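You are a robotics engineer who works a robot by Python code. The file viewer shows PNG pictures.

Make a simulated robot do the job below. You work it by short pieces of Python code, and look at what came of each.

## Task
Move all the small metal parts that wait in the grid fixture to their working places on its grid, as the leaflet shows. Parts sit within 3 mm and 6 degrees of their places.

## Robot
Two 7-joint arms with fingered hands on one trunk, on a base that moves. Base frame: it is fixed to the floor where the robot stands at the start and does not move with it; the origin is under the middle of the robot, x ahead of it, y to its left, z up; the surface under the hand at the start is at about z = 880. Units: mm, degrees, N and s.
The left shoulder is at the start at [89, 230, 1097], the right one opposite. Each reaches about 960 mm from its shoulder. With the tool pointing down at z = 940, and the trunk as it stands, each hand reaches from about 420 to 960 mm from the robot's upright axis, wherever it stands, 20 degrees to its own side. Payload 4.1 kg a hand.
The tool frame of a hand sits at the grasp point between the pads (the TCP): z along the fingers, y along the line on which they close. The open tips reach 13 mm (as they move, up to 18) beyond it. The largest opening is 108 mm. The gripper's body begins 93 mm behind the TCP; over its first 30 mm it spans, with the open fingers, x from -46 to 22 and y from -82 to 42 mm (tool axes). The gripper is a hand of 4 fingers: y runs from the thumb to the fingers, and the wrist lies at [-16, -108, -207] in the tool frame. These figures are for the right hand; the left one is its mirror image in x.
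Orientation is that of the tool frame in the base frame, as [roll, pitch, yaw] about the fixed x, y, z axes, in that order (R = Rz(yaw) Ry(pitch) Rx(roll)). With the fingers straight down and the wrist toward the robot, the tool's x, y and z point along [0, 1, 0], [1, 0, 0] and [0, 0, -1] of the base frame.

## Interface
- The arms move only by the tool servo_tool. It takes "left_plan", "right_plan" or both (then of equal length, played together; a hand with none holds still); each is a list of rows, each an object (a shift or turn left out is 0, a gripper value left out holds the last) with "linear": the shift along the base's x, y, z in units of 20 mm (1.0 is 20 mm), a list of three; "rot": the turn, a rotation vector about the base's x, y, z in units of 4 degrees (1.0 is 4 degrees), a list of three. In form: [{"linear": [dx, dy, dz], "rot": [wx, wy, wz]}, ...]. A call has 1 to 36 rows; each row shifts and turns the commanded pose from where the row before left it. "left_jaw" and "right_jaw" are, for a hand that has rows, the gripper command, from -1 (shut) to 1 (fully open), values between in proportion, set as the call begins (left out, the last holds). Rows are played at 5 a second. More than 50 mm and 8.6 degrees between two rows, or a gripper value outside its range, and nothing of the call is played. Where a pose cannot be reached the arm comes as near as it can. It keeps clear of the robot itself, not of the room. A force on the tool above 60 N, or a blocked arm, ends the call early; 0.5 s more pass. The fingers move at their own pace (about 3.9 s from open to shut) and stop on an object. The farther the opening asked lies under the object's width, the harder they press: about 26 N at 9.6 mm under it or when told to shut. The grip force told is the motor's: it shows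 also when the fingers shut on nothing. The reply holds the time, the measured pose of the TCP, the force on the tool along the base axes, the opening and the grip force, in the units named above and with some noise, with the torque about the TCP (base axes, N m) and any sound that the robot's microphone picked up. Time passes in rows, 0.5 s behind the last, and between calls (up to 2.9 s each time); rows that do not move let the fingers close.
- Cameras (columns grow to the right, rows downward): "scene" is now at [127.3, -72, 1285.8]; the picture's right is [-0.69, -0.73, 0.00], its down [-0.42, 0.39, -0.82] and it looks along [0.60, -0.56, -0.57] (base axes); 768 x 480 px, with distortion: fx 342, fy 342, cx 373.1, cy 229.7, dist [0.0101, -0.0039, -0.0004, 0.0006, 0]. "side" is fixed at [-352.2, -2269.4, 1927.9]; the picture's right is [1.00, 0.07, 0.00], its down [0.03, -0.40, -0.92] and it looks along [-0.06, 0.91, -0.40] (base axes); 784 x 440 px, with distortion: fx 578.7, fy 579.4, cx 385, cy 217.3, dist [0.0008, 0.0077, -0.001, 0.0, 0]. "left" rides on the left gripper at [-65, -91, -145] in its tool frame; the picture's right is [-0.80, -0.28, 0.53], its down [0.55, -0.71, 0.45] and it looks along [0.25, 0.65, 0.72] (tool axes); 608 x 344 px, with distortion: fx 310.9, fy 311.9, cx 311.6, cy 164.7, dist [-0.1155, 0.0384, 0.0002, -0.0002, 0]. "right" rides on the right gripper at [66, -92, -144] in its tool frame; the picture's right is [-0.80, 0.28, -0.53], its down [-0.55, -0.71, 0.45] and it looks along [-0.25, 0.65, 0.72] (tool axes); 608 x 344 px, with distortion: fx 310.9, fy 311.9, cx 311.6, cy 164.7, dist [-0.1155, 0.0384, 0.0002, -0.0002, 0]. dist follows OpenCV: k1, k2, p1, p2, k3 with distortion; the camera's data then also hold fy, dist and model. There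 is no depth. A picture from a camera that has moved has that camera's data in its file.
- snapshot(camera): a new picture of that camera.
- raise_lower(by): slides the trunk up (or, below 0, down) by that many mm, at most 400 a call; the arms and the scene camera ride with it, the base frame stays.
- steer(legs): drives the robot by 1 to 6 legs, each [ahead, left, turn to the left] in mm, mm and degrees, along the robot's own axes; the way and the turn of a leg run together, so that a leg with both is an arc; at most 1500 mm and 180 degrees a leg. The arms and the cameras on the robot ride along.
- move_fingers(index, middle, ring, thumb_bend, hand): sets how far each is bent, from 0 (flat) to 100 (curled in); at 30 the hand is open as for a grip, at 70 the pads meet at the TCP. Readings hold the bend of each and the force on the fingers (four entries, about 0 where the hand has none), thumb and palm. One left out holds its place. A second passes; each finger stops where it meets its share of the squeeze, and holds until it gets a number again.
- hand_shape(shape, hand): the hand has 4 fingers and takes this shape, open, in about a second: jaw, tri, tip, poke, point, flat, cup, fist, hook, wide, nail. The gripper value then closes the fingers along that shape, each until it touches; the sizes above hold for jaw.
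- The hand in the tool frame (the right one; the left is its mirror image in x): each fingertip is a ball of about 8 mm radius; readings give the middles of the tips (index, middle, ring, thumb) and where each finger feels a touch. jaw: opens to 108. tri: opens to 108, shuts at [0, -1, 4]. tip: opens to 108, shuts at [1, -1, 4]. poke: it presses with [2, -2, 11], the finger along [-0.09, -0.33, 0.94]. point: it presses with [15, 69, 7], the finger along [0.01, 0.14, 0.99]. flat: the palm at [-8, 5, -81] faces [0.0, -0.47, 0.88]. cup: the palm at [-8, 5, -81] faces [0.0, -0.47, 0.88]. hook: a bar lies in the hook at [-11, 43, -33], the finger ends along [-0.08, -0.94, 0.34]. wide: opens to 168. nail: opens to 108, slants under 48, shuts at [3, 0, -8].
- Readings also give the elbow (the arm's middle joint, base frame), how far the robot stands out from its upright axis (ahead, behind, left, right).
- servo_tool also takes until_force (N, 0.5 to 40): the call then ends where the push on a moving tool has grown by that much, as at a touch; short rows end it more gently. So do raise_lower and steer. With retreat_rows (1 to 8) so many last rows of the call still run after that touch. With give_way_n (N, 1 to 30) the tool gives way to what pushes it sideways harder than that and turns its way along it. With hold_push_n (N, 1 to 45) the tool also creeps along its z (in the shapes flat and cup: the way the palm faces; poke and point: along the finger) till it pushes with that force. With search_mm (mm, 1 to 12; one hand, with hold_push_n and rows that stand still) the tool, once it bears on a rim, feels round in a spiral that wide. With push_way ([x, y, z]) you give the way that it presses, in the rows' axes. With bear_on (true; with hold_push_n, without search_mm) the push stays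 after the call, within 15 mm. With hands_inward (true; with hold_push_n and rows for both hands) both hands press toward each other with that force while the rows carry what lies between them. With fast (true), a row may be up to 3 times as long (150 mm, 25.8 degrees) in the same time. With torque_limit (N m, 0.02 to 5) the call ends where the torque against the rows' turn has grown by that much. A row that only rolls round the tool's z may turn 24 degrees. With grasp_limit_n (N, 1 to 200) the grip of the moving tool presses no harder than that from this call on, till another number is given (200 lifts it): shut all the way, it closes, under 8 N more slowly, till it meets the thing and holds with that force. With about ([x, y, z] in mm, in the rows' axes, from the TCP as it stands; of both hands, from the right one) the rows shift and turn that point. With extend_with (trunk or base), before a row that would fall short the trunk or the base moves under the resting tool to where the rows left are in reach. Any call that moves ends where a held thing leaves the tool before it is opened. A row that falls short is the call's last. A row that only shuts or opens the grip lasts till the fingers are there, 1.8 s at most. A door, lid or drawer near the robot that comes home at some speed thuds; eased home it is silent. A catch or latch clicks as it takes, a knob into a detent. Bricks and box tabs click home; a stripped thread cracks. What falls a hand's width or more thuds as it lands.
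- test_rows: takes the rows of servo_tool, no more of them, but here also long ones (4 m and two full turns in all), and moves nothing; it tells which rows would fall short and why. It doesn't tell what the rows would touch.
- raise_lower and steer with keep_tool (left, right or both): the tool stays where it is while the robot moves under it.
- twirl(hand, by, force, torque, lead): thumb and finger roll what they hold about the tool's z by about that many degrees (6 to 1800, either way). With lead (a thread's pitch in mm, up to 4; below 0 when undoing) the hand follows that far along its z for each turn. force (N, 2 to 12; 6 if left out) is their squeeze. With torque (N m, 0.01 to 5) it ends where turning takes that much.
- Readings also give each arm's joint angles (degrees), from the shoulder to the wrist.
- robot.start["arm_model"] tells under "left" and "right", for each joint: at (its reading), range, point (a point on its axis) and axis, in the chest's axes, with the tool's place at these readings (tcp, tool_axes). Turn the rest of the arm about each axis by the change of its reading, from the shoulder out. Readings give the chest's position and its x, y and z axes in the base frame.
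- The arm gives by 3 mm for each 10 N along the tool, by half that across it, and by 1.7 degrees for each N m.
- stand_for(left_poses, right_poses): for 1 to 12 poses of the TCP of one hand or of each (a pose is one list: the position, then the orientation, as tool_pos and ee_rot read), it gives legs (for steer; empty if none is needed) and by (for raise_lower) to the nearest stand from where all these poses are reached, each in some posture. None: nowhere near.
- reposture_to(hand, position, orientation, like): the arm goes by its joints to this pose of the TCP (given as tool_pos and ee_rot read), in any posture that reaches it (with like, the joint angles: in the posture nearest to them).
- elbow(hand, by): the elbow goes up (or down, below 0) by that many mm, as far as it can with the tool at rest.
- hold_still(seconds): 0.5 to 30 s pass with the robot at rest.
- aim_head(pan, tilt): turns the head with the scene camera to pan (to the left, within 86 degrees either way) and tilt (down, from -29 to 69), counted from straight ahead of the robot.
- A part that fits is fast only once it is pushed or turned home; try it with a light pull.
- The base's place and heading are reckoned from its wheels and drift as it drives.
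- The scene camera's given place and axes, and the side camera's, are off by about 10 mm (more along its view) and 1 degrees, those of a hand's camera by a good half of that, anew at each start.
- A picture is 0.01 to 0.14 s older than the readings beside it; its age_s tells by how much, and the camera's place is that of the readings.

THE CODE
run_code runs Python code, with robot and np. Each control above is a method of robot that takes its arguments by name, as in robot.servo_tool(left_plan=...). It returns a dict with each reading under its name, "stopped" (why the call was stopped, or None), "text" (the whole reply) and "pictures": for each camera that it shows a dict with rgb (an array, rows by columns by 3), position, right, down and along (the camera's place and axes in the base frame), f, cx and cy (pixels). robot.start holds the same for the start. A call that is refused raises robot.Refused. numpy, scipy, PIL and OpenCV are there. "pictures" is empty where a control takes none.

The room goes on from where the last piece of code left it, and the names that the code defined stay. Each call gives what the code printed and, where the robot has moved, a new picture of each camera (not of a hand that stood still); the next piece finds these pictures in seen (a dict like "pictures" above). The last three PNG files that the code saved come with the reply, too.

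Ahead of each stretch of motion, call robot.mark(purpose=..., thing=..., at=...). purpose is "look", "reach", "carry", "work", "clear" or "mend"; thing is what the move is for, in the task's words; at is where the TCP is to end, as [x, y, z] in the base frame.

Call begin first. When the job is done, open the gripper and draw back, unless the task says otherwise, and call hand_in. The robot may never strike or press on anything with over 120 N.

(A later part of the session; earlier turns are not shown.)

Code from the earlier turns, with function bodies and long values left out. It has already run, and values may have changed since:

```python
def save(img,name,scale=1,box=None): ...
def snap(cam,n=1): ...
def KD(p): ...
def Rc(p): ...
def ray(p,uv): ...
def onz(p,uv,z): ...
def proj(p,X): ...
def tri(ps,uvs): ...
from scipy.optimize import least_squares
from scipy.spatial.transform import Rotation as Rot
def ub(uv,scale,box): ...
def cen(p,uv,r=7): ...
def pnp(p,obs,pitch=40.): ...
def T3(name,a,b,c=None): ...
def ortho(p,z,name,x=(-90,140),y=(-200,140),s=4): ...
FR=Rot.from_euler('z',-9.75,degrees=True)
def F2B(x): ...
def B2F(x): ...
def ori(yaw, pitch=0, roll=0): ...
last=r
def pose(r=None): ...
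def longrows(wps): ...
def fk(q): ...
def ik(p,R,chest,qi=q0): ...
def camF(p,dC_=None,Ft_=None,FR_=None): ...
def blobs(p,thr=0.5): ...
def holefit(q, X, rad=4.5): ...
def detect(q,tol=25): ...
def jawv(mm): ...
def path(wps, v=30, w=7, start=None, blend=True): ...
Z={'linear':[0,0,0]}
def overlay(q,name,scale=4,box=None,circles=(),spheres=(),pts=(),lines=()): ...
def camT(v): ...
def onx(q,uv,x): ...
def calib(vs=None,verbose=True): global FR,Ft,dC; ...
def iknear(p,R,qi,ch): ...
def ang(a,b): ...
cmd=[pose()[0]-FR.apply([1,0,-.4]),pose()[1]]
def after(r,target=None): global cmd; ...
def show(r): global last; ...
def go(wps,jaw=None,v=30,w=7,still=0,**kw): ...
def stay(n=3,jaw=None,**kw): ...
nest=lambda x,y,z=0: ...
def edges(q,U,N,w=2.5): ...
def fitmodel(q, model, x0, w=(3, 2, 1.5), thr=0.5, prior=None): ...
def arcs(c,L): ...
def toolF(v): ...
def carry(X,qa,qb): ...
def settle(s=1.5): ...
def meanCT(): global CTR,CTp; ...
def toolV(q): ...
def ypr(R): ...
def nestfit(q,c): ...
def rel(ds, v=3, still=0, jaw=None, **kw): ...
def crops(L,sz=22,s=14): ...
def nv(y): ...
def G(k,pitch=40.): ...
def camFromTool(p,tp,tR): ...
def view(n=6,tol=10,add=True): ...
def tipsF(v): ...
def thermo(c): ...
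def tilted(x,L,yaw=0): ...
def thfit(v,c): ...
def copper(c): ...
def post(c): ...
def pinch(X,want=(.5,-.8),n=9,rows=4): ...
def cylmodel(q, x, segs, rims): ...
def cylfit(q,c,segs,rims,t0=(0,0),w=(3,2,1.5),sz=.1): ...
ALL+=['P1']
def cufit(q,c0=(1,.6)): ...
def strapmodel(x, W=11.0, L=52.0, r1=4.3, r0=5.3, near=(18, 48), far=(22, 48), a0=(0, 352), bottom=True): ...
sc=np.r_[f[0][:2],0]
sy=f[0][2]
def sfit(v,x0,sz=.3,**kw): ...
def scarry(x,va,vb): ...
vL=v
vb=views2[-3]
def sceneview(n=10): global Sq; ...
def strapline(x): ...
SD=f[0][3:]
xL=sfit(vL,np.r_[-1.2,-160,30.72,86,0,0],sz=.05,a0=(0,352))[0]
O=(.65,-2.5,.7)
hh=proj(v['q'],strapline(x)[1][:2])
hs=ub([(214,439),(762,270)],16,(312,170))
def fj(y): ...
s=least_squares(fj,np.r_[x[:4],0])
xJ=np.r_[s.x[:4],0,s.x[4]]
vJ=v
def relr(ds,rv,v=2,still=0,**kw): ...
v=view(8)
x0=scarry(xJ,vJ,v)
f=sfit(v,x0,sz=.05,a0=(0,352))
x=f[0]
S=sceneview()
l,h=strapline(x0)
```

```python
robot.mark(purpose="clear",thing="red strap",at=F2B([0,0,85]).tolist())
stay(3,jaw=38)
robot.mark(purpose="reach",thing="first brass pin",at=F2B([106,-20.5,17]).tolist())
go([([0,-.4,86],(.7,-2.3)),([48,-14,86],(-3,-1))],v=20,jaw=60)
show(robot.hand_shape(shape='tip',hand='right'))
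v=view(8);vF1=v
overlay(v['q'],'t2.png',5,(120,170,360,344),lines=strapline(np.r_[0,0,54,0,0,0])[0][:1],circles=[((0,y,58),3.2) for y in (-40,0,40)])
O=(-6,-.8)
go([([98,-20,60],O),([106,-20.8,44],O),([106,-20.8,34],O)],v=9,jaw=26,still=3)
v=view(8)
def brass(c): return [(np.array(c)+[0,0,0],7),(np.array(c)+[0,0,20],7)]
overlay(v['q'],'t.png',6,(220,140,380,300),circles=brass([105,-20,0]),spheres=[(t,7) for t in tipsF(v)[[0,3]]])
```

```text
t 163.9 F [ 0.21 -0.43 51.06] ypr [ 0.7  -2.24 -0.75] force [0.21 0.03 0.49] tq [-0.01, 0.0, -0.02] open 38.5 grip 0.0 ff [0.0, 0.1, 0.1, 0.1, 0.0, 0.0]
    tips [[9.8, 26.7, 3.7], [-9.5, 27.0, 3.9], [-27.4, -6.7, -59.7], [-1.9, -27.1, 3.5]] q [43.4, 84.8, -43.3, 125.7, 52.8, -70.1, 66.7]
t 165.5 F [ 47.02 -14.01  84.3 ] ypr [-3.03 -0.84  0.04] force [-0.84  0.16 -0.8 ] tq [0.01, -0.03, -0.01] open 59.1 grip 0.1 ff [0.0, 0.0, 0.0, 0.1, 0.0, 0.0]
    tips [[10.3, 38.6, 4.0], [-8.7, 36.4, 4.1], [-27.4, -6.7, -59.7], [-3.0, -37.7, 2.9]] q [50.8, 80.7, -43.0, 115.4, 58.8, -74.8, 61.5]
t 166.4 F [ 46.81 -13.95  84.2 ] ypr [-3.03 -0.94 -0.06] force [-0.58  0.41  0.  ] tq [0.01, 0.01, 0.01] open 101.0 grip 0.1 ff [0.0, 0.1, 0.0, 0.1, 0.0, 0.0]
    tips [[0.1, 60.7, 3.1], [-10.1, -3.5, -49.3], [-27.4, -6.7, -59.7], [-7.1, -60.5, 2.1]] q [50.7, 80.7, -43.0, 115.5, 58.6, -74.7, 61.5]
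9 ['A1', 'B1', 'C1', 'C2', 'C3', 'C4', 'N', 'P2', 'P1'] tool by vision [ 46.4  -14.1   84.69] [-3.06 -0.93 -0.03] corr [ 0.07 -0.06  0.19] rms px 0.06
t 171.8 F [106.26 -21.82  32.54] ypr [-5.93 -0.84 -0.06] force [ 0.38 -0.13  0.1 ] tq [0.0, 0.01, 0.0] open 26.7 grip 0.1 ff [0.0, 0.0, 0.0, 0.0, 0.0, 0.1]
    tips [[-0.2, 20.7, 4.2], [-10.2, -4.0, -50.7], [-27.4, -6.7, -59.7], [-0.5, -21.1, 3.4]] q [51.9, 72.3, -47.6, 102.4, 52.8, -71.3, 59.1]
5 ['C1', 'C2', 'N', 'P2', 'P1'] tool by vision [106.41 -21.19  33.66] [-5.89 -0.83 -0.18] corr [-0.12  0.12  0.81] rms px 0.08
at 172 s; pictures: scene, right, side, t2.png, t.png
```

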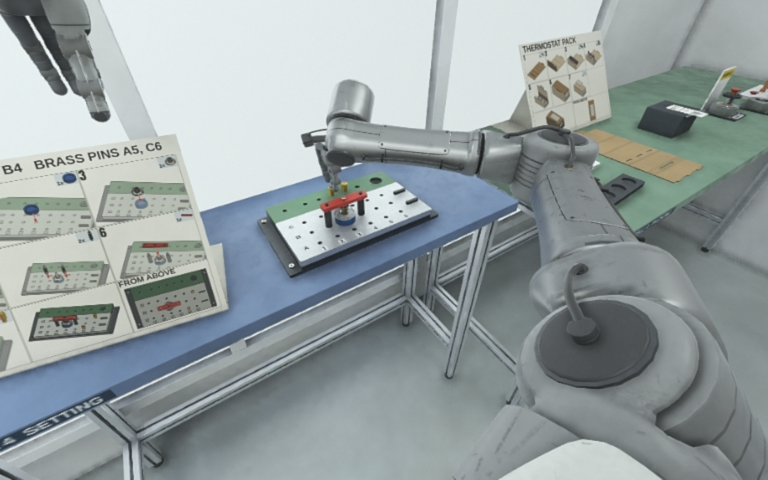

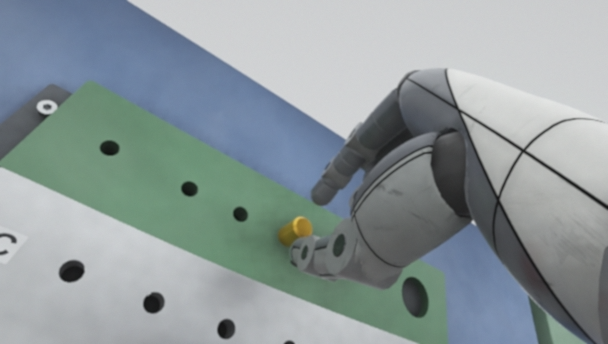

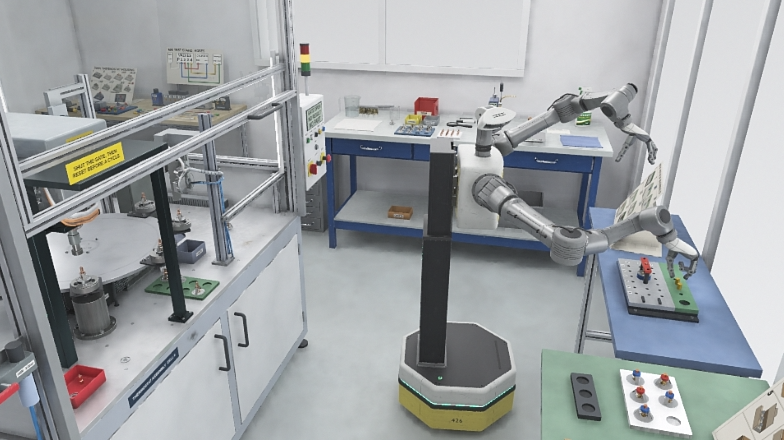

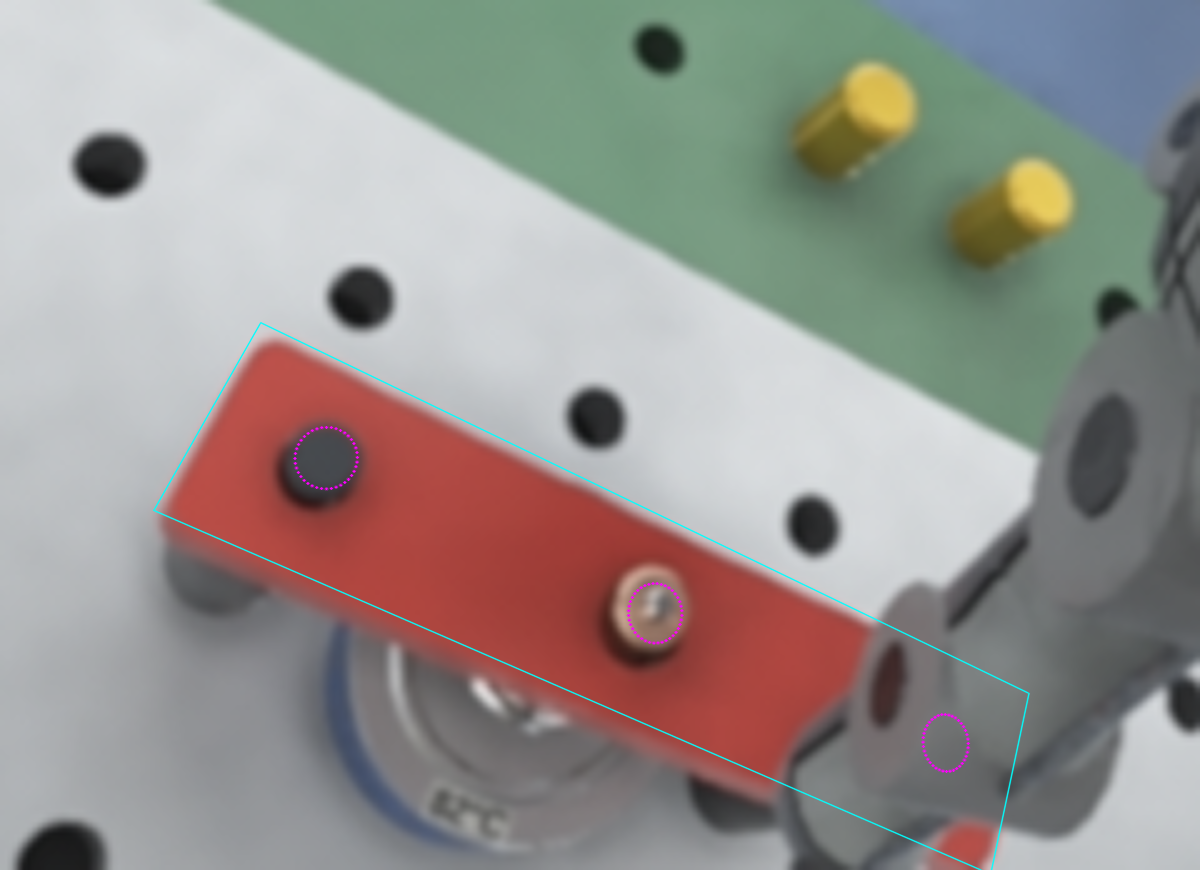

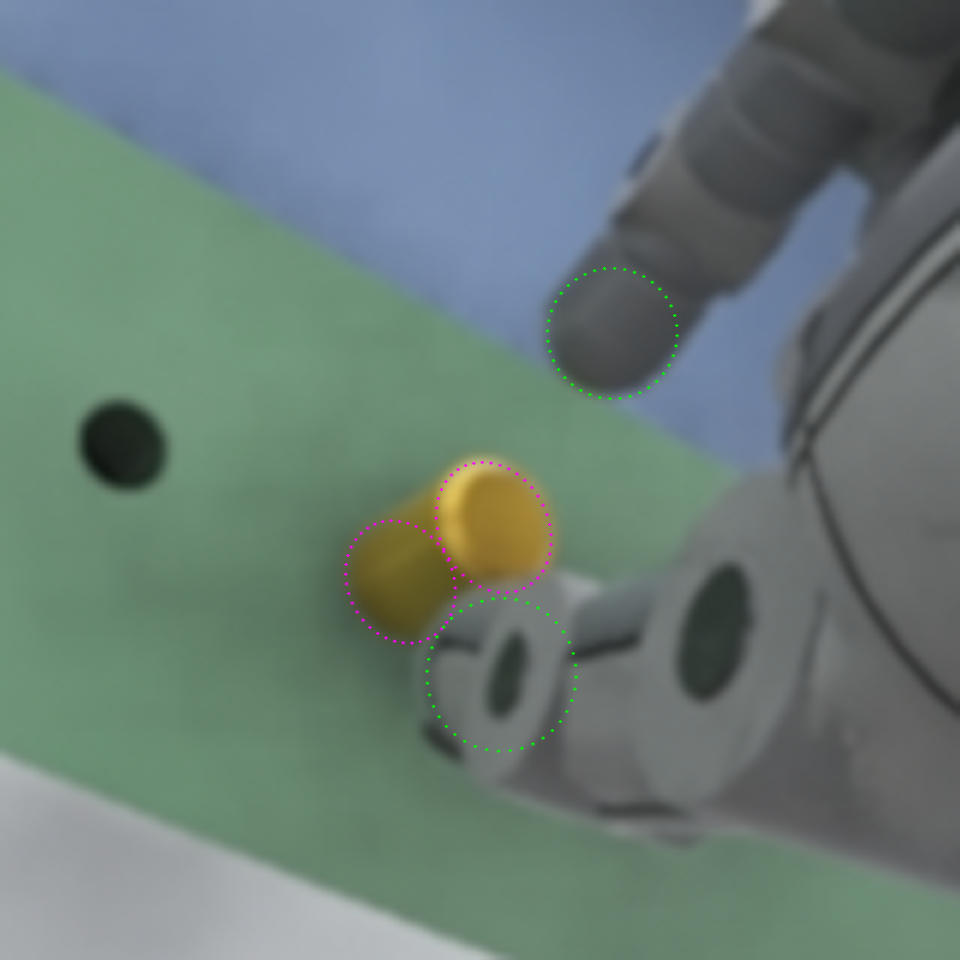

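```python
rel([[-.25,.45,-4],[0,0,-12.4]],v=7)
v=pinch([105,-20,13],want=(.6,-1.2),n=8,rows=5);vG=v
BS=[(7,2,17,-1)];BR=[(0,7,-85,10),(20.3,7,140,270)]
x=cylfit(v['q'],[105,-20,0],BS,BR);print(x)
overlay(v['q'],'t.png',8,(250,170,360,280),circles=brass([105,-20,0]),pts=cylmodel(v['q'],x[0],BS,BR)[0])
assert last['right_gripper_force']>5 and last['right_opening']>7
robot.mark(purpose="carry",thing="first brass pin to A5",at=F2B([-39,-80.7,17]).tolist())
r=rel([[0,0,19]],v=4,until_force=6)
v=view(8);c=carry([105,-20,0],vG['q'],v['q']);print('base',c)
x=cylfit(v['q'],c,BS,BR);print(x)
overlay(v['q'],'t2.png',8,(250,170,360,280),circles=brass(c)+[(c-[0,0,12],4,(255,255,0))])
```

```text
t 172.9 F [105.98 -21.45  16.44] ypr [-5.93 -0.74 -0.06] force [ 1.04 -0.13 -0.1 ] tq [-0.03, 0.0, 0.02] open 26.7 grip 0.1 ff [0.0, 0.0, 0.0, 0.0, 0.1, 0.1]
    tips [[-0.2, 20.7, 4.2], [-10.2, -4.0, -50.7], [-27.4, -6.7, -59.7], [-0.5, -21.1, 3.4]] q [50.4, 71.6, -48.0, 102.2, 51.2, -70.1, 59.8]
5 ['C1', 'C2', 'N', 'P2', 'P1'] tool by vision [106.03 -20.27  17.01] [-5.9  -0.76 -0.22] corr [-0.24  1.21 -0.08] rms px 0.08
part in tool [ 0.18 -1.11  4.  ] err [ 0.05 -0.43  0.  ]
t 175.6 F [105.91 -21.67  16.54] ypr [-6.03 -0.74 -0.06] force [-0.41 -0.01  0.14] tq [-0.03, 0.02, 0.01] open 7.4 grip 8.1 ff [7.6, 0.0, 0.0, 0.1, 8.2, 0.1]
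    right_touch : [[0.9, 6.5, 4.9], None, None, [-0.3, -7.9, 3.1]]
    tips [[0.7, 11.5, 5.5], [-9.4, -3.4, -61.2], [-27.0, -5.2, -71.3], [0.3, -14.4, 3.1]] q [50.4, 71.6, -48.0, 102.2, 51.2, -70.1, 59.8]
6 ['C1', 'C2', 'C3', 'N', 'P2', 'P1'] tool by vision [106.   -20.5   16.99] [-5.89 -0.76 -0.18] corr [-0.19  1.17 -0.2 ] rms px 0.06
(array([106.13, -20.38,  -0.01,  -2.14,  -1.37]), np.float64(0.09122702699446016), 33)
t 177.2 F [106.4  -20.28  34.64] ypr [-6.03 -0.84 -0.06] force [ 0.27 -0.36  0.1 ] tq [-0.02, 0.02, 0.0] open 6.1 grip 7.7 ff [7.8, 0.1, 0.0, 0.0, 7.7, 0.0]
    right_touch : [[1.2, 6.4, 5.3], None, None, [0.6, -7.7, 2.7]]
    tips [[0.7, 11.5, 5.5], [-7.7, -2.3, -63.2], [-27.0, -5.2, -71.3], [0.3, -14.4, 3.1]] q [51.9, 72.2, -47.3, 102.5, 52.8, -71.7, 59.0]
5 ['C1', 'C2', 'N', 'P2', 'P1'] tool by vision [106.25 -20.47  35.5 ] [-5.89 -0.83 -0.14] corr [0.02 0.3  0.87] rms px 0.07
base [105.27 -19.95  18.51]
(array([105.48, -20.37,  18.5 ,  -1.41,   0.93]), np.float64(0.12225074689217962), 30)
at 177 s; pictures: scene, right, side, t.png, t2.png
```

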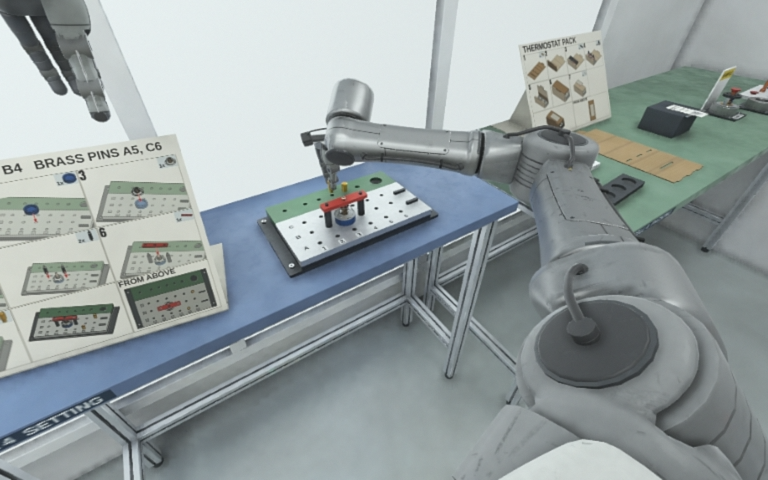

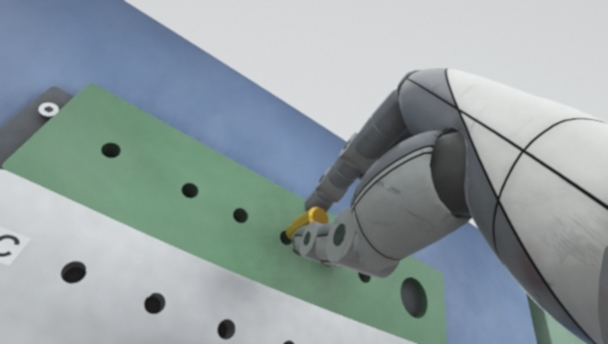

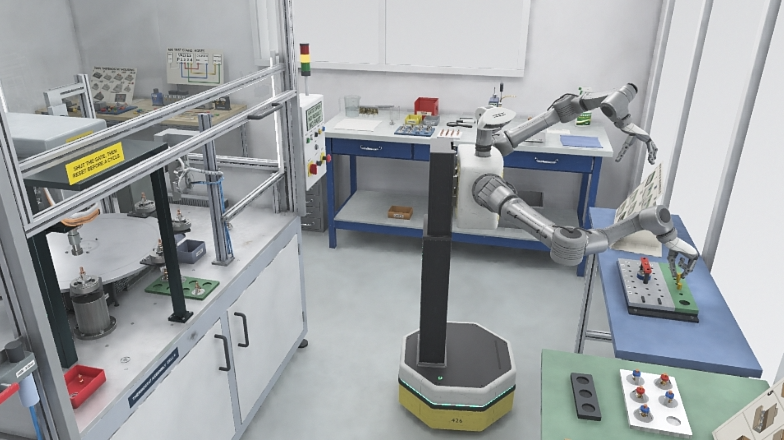

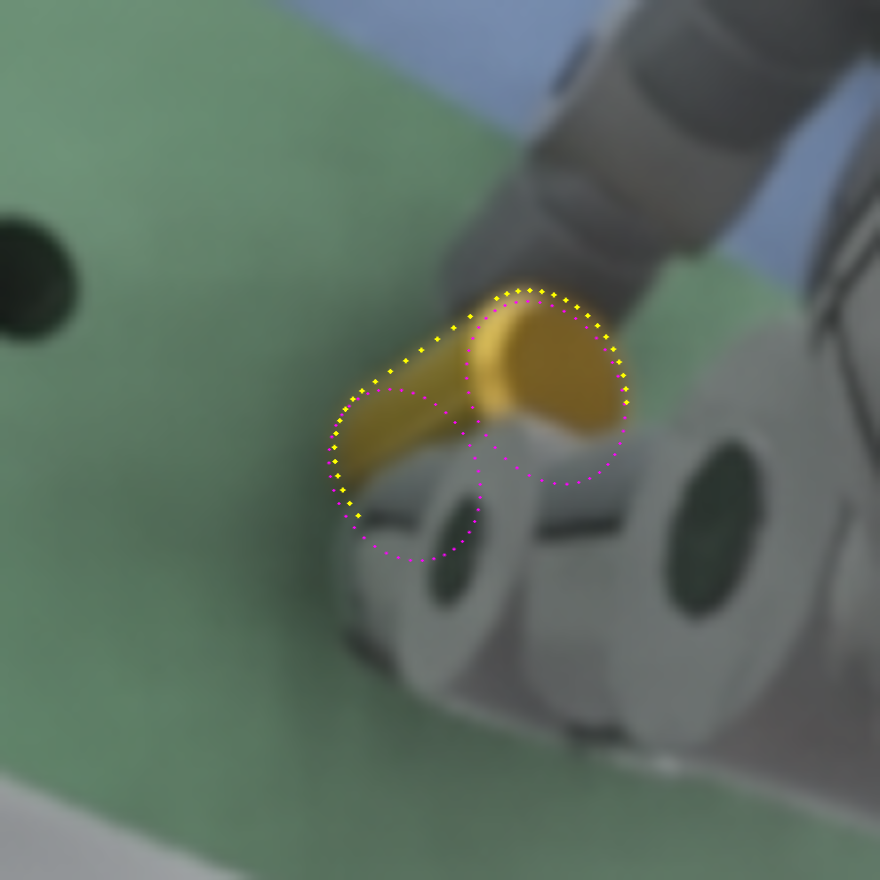

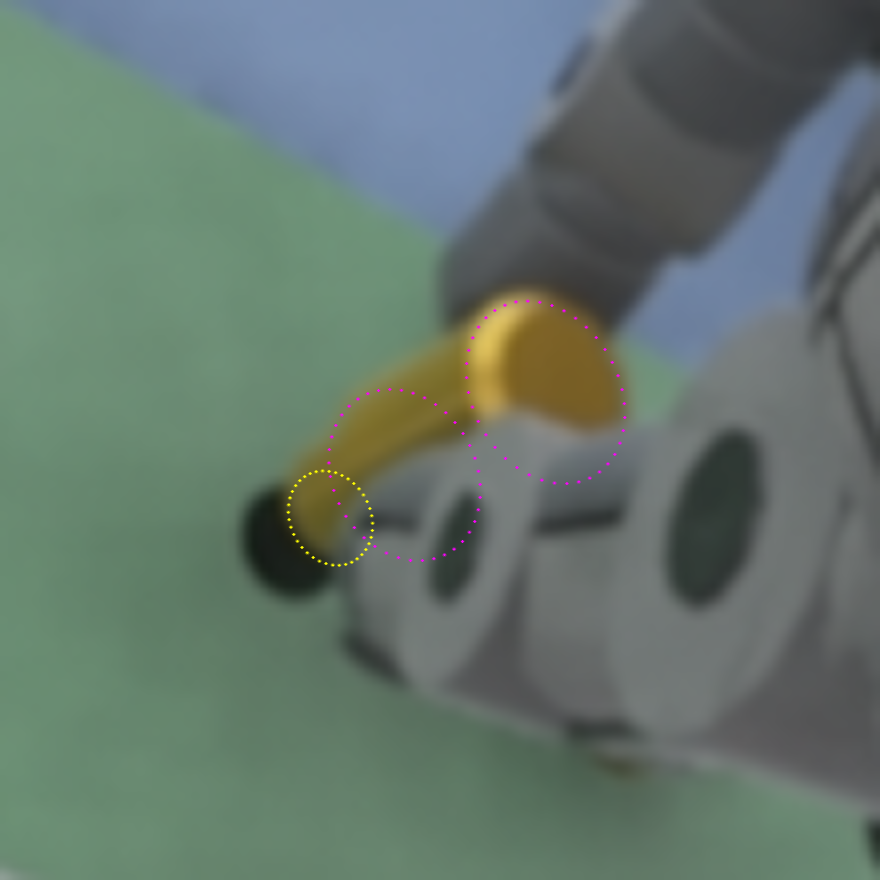

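```python
O=(-6,-.8,0)
go([([100,-26,58],O),([80,-80,60],O),([20,-94,56],O),([-39.2,-81,50],O),([-39.2,-81,32.5],O)],v=20,still=1)
hidden={'B3','B4','B2','A5'};ALL+=['Y1']
v=view(8);c=carry([105,-20,0],vG['q'],v['q']);print('base',c)
x=cylfit(v['q'],c,BS,BR);print(x)
overlay(v['q'],'t2.png',10,(260,185,350,275),circles=brass(c)+[(c-[0,0,12],4,(255,255,0)),((-40,-80,0),4.5,(0,255,0))])
```

```text
t 180.3 F [-40.51 -81.09  32.04] ypr [-6.03 -0.84 -0.06] force [-0.51  0.01 -0.8 ] tq [0.02, 0.0, 0.02] open 6.1 grip 7.9 ff [7.6, 0.0, 0.0, 0.0, 7.7, 0.1]
    right_touch : [[1.0, 6.1, 5.5], None, None, [0.2, -8.6, 3.4]]
    tips [[0.7, 11.5, 5.5], [-7.7, -2.3, -63.2], [-27.0, -5.2, -71.3], [-0.1, -14.7, 4.9]] q [30.9, 98.5, -41.0, 128.1, 53.4, -58.5, 72.2]
9 ['A1', 'A2', 'A3', 'A4', 'B1', 'B5', 'P2', 'P1', 'Y1'] tool by vision [-40.43 -80.87  32.05] [-5.94 -0.91 -0.14] corr [-0.35 -0.24 -0.03] rms px 0.09
base [-41.39 -80.36  15.06]
(array([-40.92, -80.9 ,  15.05,  -2.44,  -0.65]), np.float64(0.13615324393848255), 31)
at 180 s; pictures: scene, right, side, t2.png
```

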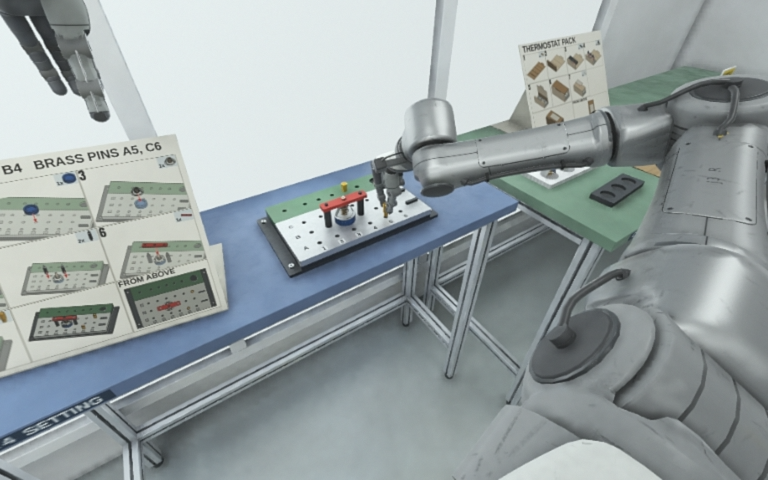

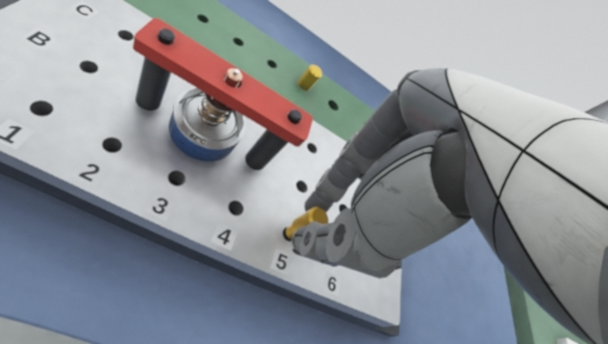

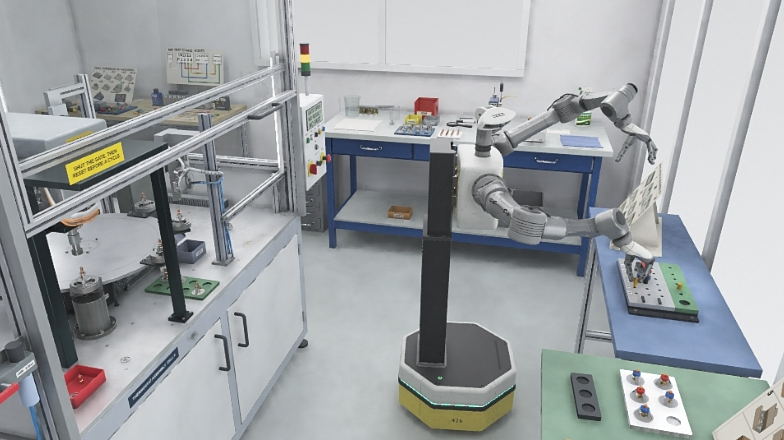

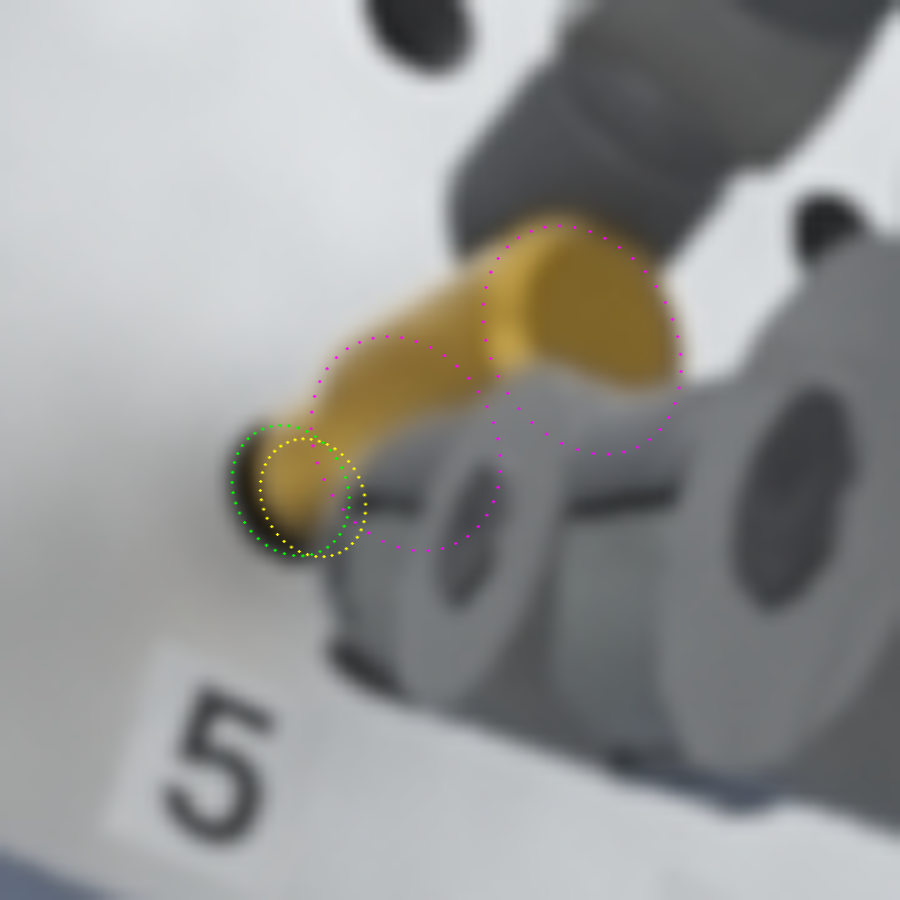

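```python
vF2=v
rel([[.9,.15,-1.3],[0,0,-16.5]],v=1.8,until_force=3.5)
v=view(8);c=carry([105,-20,0],vG['q'],v['q']);print('base',c)
x=cylfit(v['q'],c,BS,BR);print(x)
overlay(v['q'],'t2.png',10,(260,185,350,275),circles=brass([-40,-80,0]))
```

```text
t 182.9 F [-38.14 -81.99  16.24] ypr [-5.93 -0.84 -0.06] force [-1.16 -0.3   1.1 ] tq [0.0, 0.02, 0.0] open 6.1 grip 7.7 ff [7.4, 0.0, 0.0, 0.1, 8.4, 0.0]
    right_touch : [[0.9, 5.0, 5.5], None, None, [0.3, -8.5, 4.4]]
    tips [[0.7, 11.5, 5.5], [-7.7, -2.3, -63.2], [-27.0, -5.2, -71.3], [-0.1, -14.7, 4.9]] q [29.6, 97.1, -41.7, 127.4, 50.9, -58.0, 72.9]
7 ['A1', 'A2', 'A3', 'A4', 'B1', 'P2', 'Y1'] tool by vision [-39.15 -80.91  16.51] [-5.88 -0.9  -0.15] corr [-0.71  0.26  0.41] rms px 0.13
base [-40.11 -80.4   -0.48]
(array([-39.97, -81.11,  -0.49,  -2.96,   0.69]), np.float64(0.164706816789066), 34)
at 183 s; pictures: scene, right, side, t2.png
```

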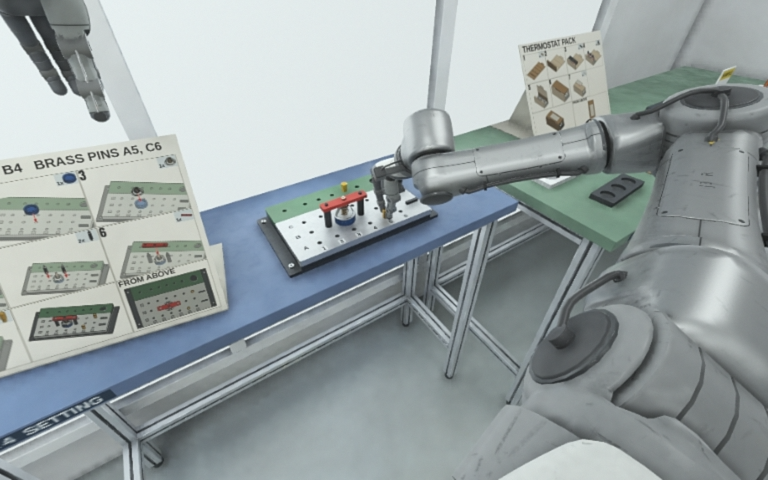

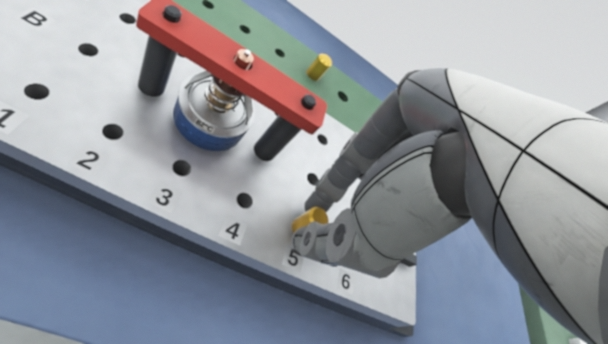

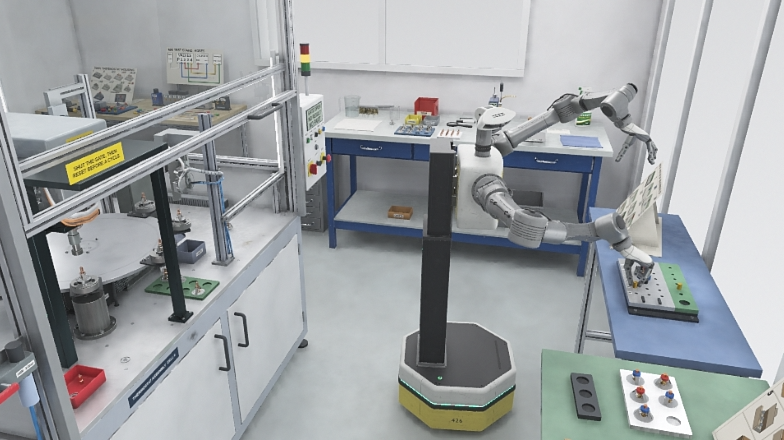

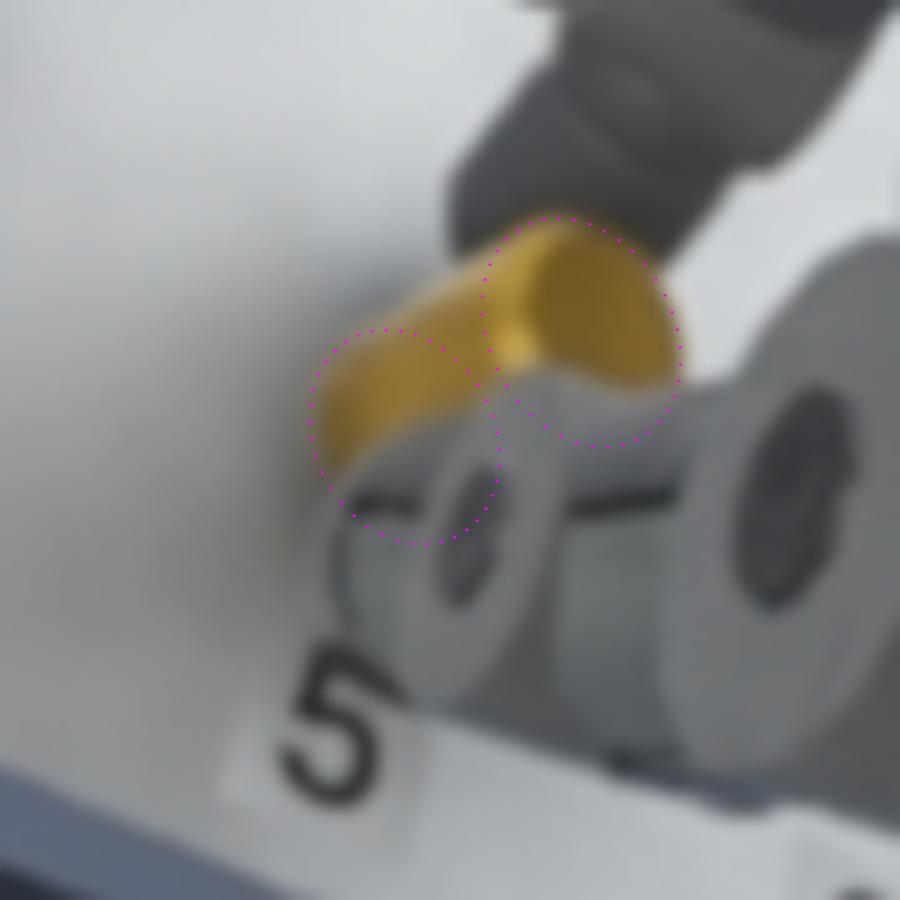

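```python
robot.mark(purpose="clear",thing="first brass pin",at=F2B([-39,-81,48]).tolist())
stay(2,jaw=26)
robot.mark(purpose="reach",thing="second brass pin",at=F2B([106,-55.6,17]).tolist())
O=(0,-.8,0)
go([([-39,-81.5,48],(-6,-.8)),([15,-94,56],(-5,-.8)),([80,-80,56],O),([106.1,-55.6,50],O),([106.1,-55.6,17.3],O)],v=20,still=1)
v=pinch([105,-55,13],want=(.6,-1.1),n=8,rows=5);vG=v
overlay(v['q'],'t.png',8,(250,170,360,280),circles=brass([105,-55,0]))
```

```text
t 184.6 F [-38.07 -80.65  15.24] ypr [-6.03 -0.84 -0.06] force [-0.41  0.29  0.54] tq [0.0, 0.01, -0.04] open 28.3 grip 0.0 ff [0.0, 0.0, 0.0, 0.1, 0.0, 0.0]
    tips [[-0.4, 21.1, 4.2], [-8.7, -3.9, -52.1], [-26.6, -7.8, -59.9], [-0.8, -22.1, 3.2]] q [29.5, 97.0, -41.7, 127.5, 50.7, -58.0, 73.0]
t 187.8 F [106.38 -55.58  17.41] ypr [-0.03 -0.84 -0.05] force [ 0.03  0.41 -0.6 ] tq [0.0, -0.03, 0.03] open 27.9 grip 0.0 ff [0.1, 0.1, 0.1, 0.0, 0.0, 0.0]
    tips [[-0.4, 21.1, 4.2], [-9.1, -4.1, -51.2], [-26.6, -7.8, -59.9], [-0.8, -22.1, 3.2]] q [48.0, 75.1, -46.0, 100.0, 56.6, -63.5, 49.5]
7 ['C2', 'C3', 'C4', 'N', 'P2', 'P1', 'Y1'] tool by vision [106.23 -54.21  16.94] [ 0.04 -0.89 -0.1 ] corr [-0.3   0.5  -0.04] rms px 0.09
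part in tool [-0.79 -1.29  3.92] err [-0.19 -1.39  0.  ]
t 189.2 F [106.67 -54.92  17.81] ypr [-0.03 -0.84  0.05] force [-0.34  0.25  0.32] tq [0.01, 0.0, 0.02] open 12.7 grip 7.6 ff [5.0, 0.1, 0.1, 0.0, 5.7, 0.0]
    right_touch : [[0.8, 6.3, 3.7], None, None, [0.6, -8.0, 3.5]]
    tips [[1.0, 12.3, 4.5], [-9.0, -3.9, -54.0], [-27.0, -7.5, -62.2], [0.3, -14.2, 2.1]] q [47.9, 75.2, -46.0, 99.9, 56.8, -63.4, 49.3]
7 ['C2', 'C3', 'C4', 'N', 'P2', 'P1', 'Y1'] tool by vision [106.53 -55.82  16.96] [ 0.03 -0.83 -0.06] corr [-0.28 -1.03 -0.16] rms px 0.08
at 189 s; pictures: scene, right, side, t.png
```

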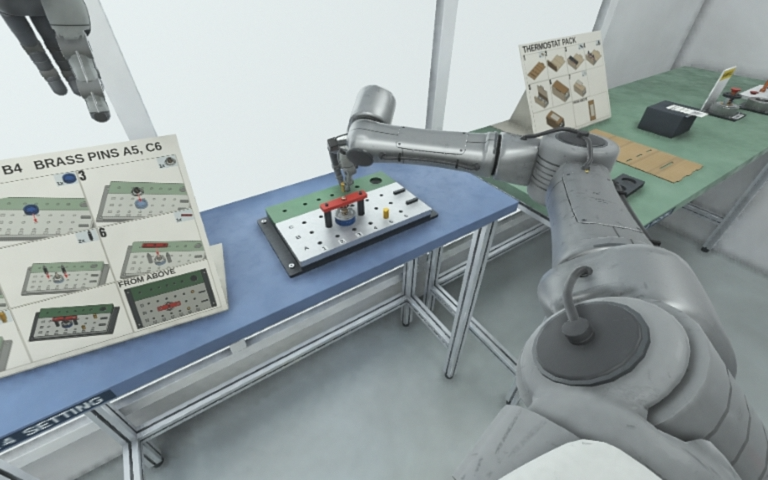

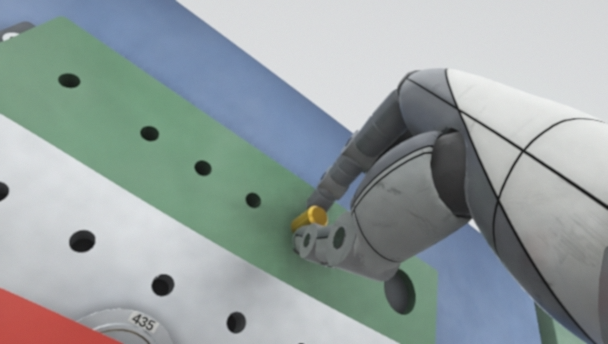

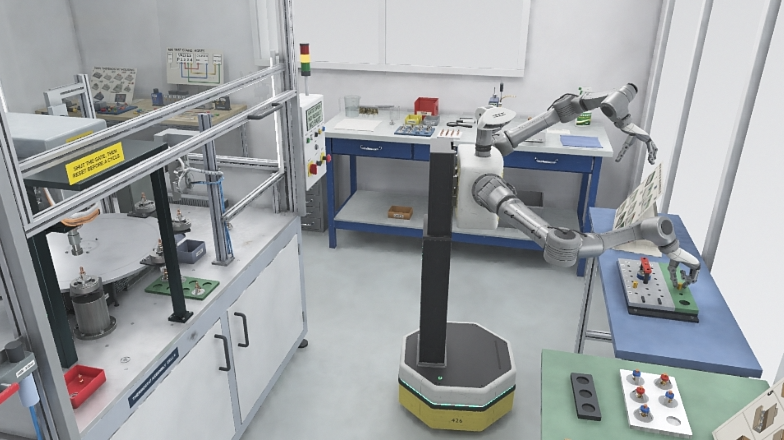

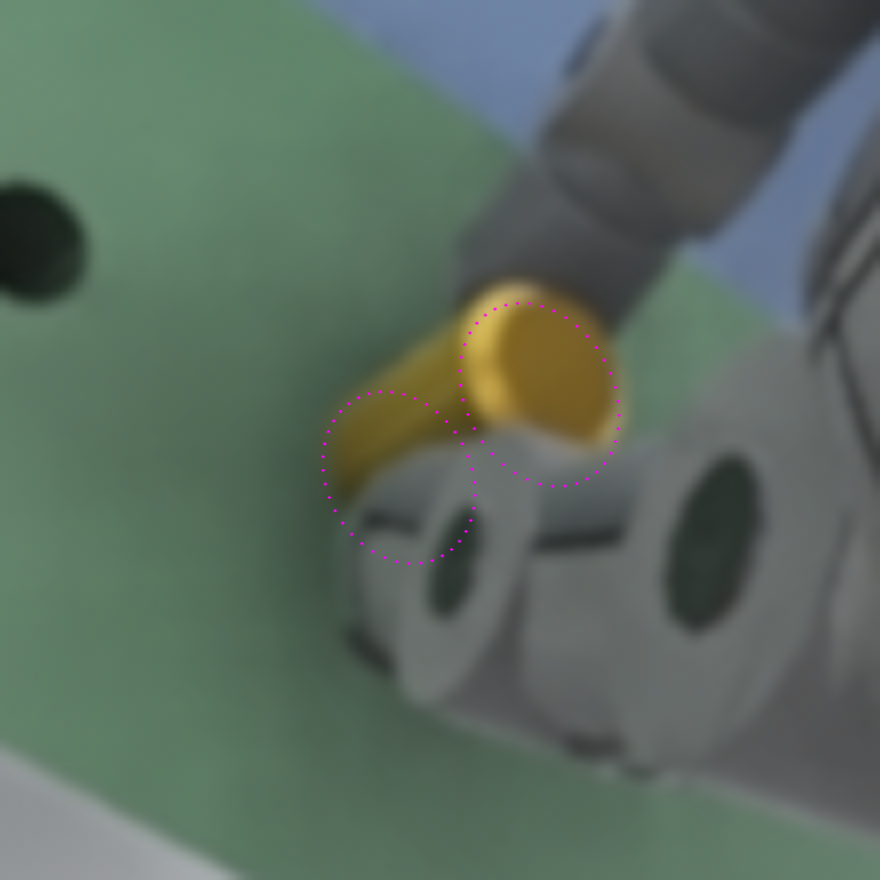

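```python
robot.mark(purpose="carry",thing="second brass pin to C6",at=F2B([41,-121,17]).tolist())
r=rel([[0,0,18]],v=4,until_force=6)
assert not r['stopped'] and r['right_gripper_force']>5
go([([100,-61,45],O),([41.2,-121,46],O),([41.2,-121,32.5],O)],v=18,still=1)
hidden={'B3','B4','B2','A5','C6'};ALL+=['Y2']
v=view(8);c=carry([105,-55,0],vG['q'],v['q']);print('base',c)
x=cylfit(v['q'],c,BS,BR);print(x)
overlay(v['q'],'t2.png',10,(260,185,350,275),circles=brass(c)+[(c-[0,0,12],4,(255,255,0)),((40,-120,0),4.5,(0,255,0))])
```

```text
t 190.6 F [106.21 -55.73  35.51] ypr [-0.03 -0.84  0.05] force [ 0.18 -0.47 -1.  ] tq [-0.03, 0.01, -0.02] open 11.3 grip 7.6 ff [6.3, 0.1, 0.1, 0.1, 6.4, 0.0]
    right_touch : [[1.6, 6.3, 3.7], None, None, [1.6, -7.3, 3.4]]
    tips [[2.2, 11.1, 4.9], [-9.2, -3.2, -62.9], [-27.7, -4.0, -70.7], [0.3, -14.2, 2.1]] q [49.2, 75.9, -45.3, 100.3, 58.3, -64.9, 48.7]
t 192.7 F [  41.45 -121.57   31.92] ypr [-0.03 -0.84  0.05] force [ 0.2   0.03 -0.  ] tq [0.02, 0.02, 0.0] open 11.3 grip 7.8 ff [6.4, 0.0, 0.0, 0.1, 6.4, 0.1]
    right_touch : [[1.9, 5.4, 3.1], None, None, [0.7, -8.5, 3.6]]
    tips [[2.2, 11.1, 4.9], [-9.2, -3.2, -62.9], [-27.7, -4.0, -70.7], [0.3, -14.2, 2.1]] q [37.1, 89.6, -40.8, 109.3, 62.7, -56.0, 49.2]
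8 ['A4', 'B5', 'B6', 'C5', 'P2', 'P1', 'Y1', 'Y2'] tool by vision [  41.41 -120.71   31.82] [ 0.02 -0.82 -0.03] corr [-0.19  0.54 -0.09] rms px 0.05
base [  39.88 -119.87   14.85]
(array([  39.89, -119.91,   14.85,   -2.13,    4.41]), np.float64(0.18232723583585314), 33)
at 193 s; pictures: scene, right, side, t2.png
```

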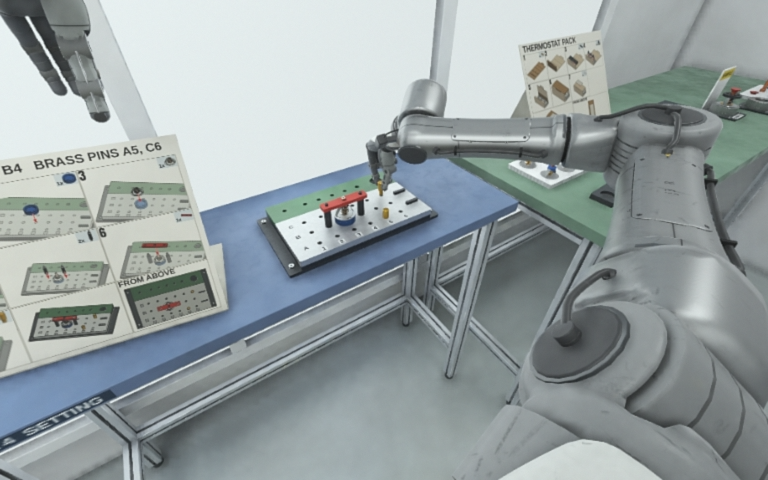

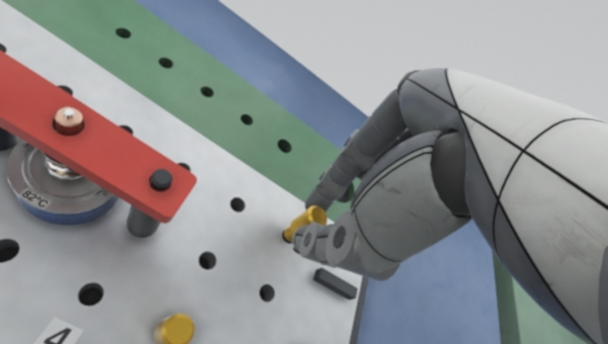

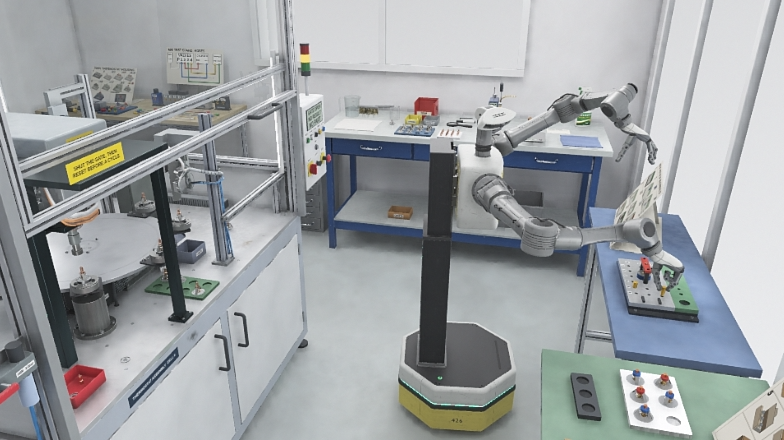

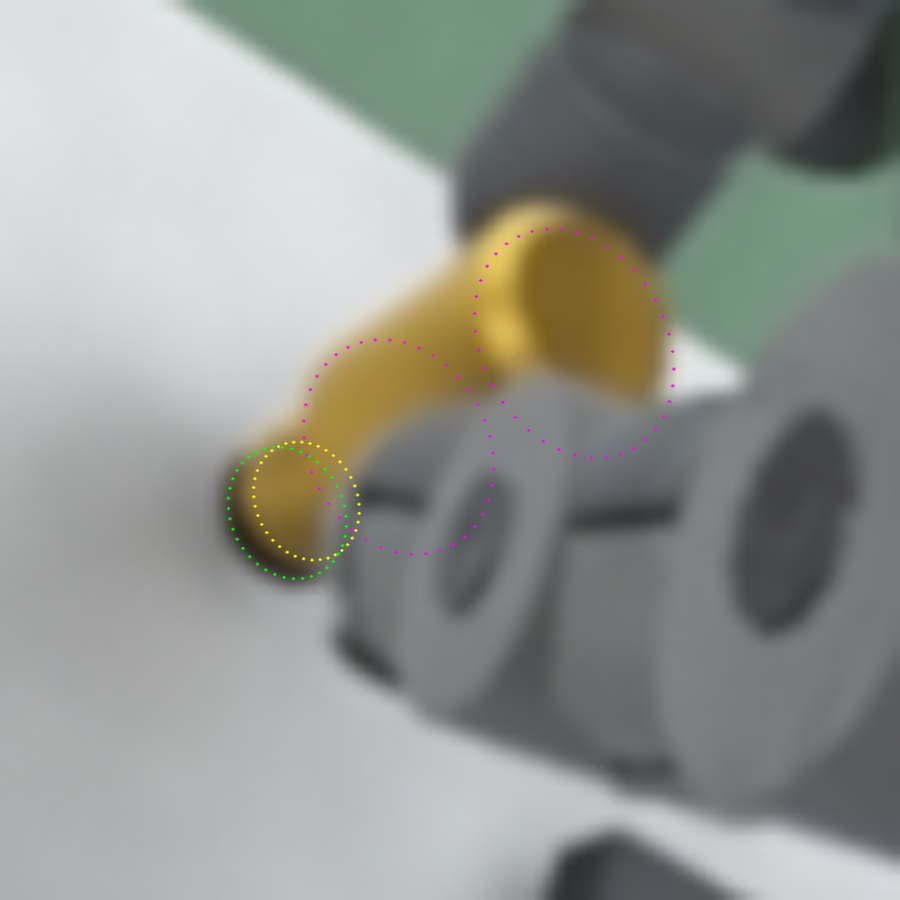

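```python
relr([[-.65,-.5,-1.3],[0,0,-16.3]],[0,-2.5,0],v=1.8,until_force=3.5)
v=view(8);c=carry([105,-55,0],vG['q'],v['q']);print('base',c)
x=cylfit(v['q'],c,BS,BR);print(x)
overlay(v['q'],'t2.png',10,(260,185,350,275),circles=brass([40,-120,0]))
```

```text
t 196.1 F [  40.91 -120.33   16.13] ypr [ 0.08 -3.24 -0.15] force [-1.18 -0.2   1.2 ] tq [-0.01, -0.01, 0.02] open 11.4 grip 8.1 ff [6.6, 0.0, 0.0, 0.1, 7.4, 0.0]
    right_touch : [[1.1, 5.9, 4.2], None, None, [1.0, -8.0, 3.6]]
    stopped in row 13 (right hand) : the force on the tool changed by as much as was asked; the commanded pose now lies on the row's line, as far along as the tool got
    tips [[1.4, 12.3, 4.2], [-9.2, -3.2, -62.9], [-27.7, -4.0, -70.7], [0.3, -14.2, 2.1]] q [33.7, 89.7, -41.2, 110.4, 57.2, -51.8, 52.8]
7 ['B5', 'B6', 'C5', 'P2', 'P1', 'Y1', 'Y2'] tool by vision [  40.3  -121.23   16.99] [-0.01 -3.23 -0.14] corr [-0.18 -0.7   0.27] rms px 0.06
base [  39.49 -120.43   -0.03]
(array([  39.32, -120.99,   -0.04,   -2.67,    4.95]), np.float64(0.24304278567759757), 32)
at 196 s; pictures: scene, right, side, t2.png
```

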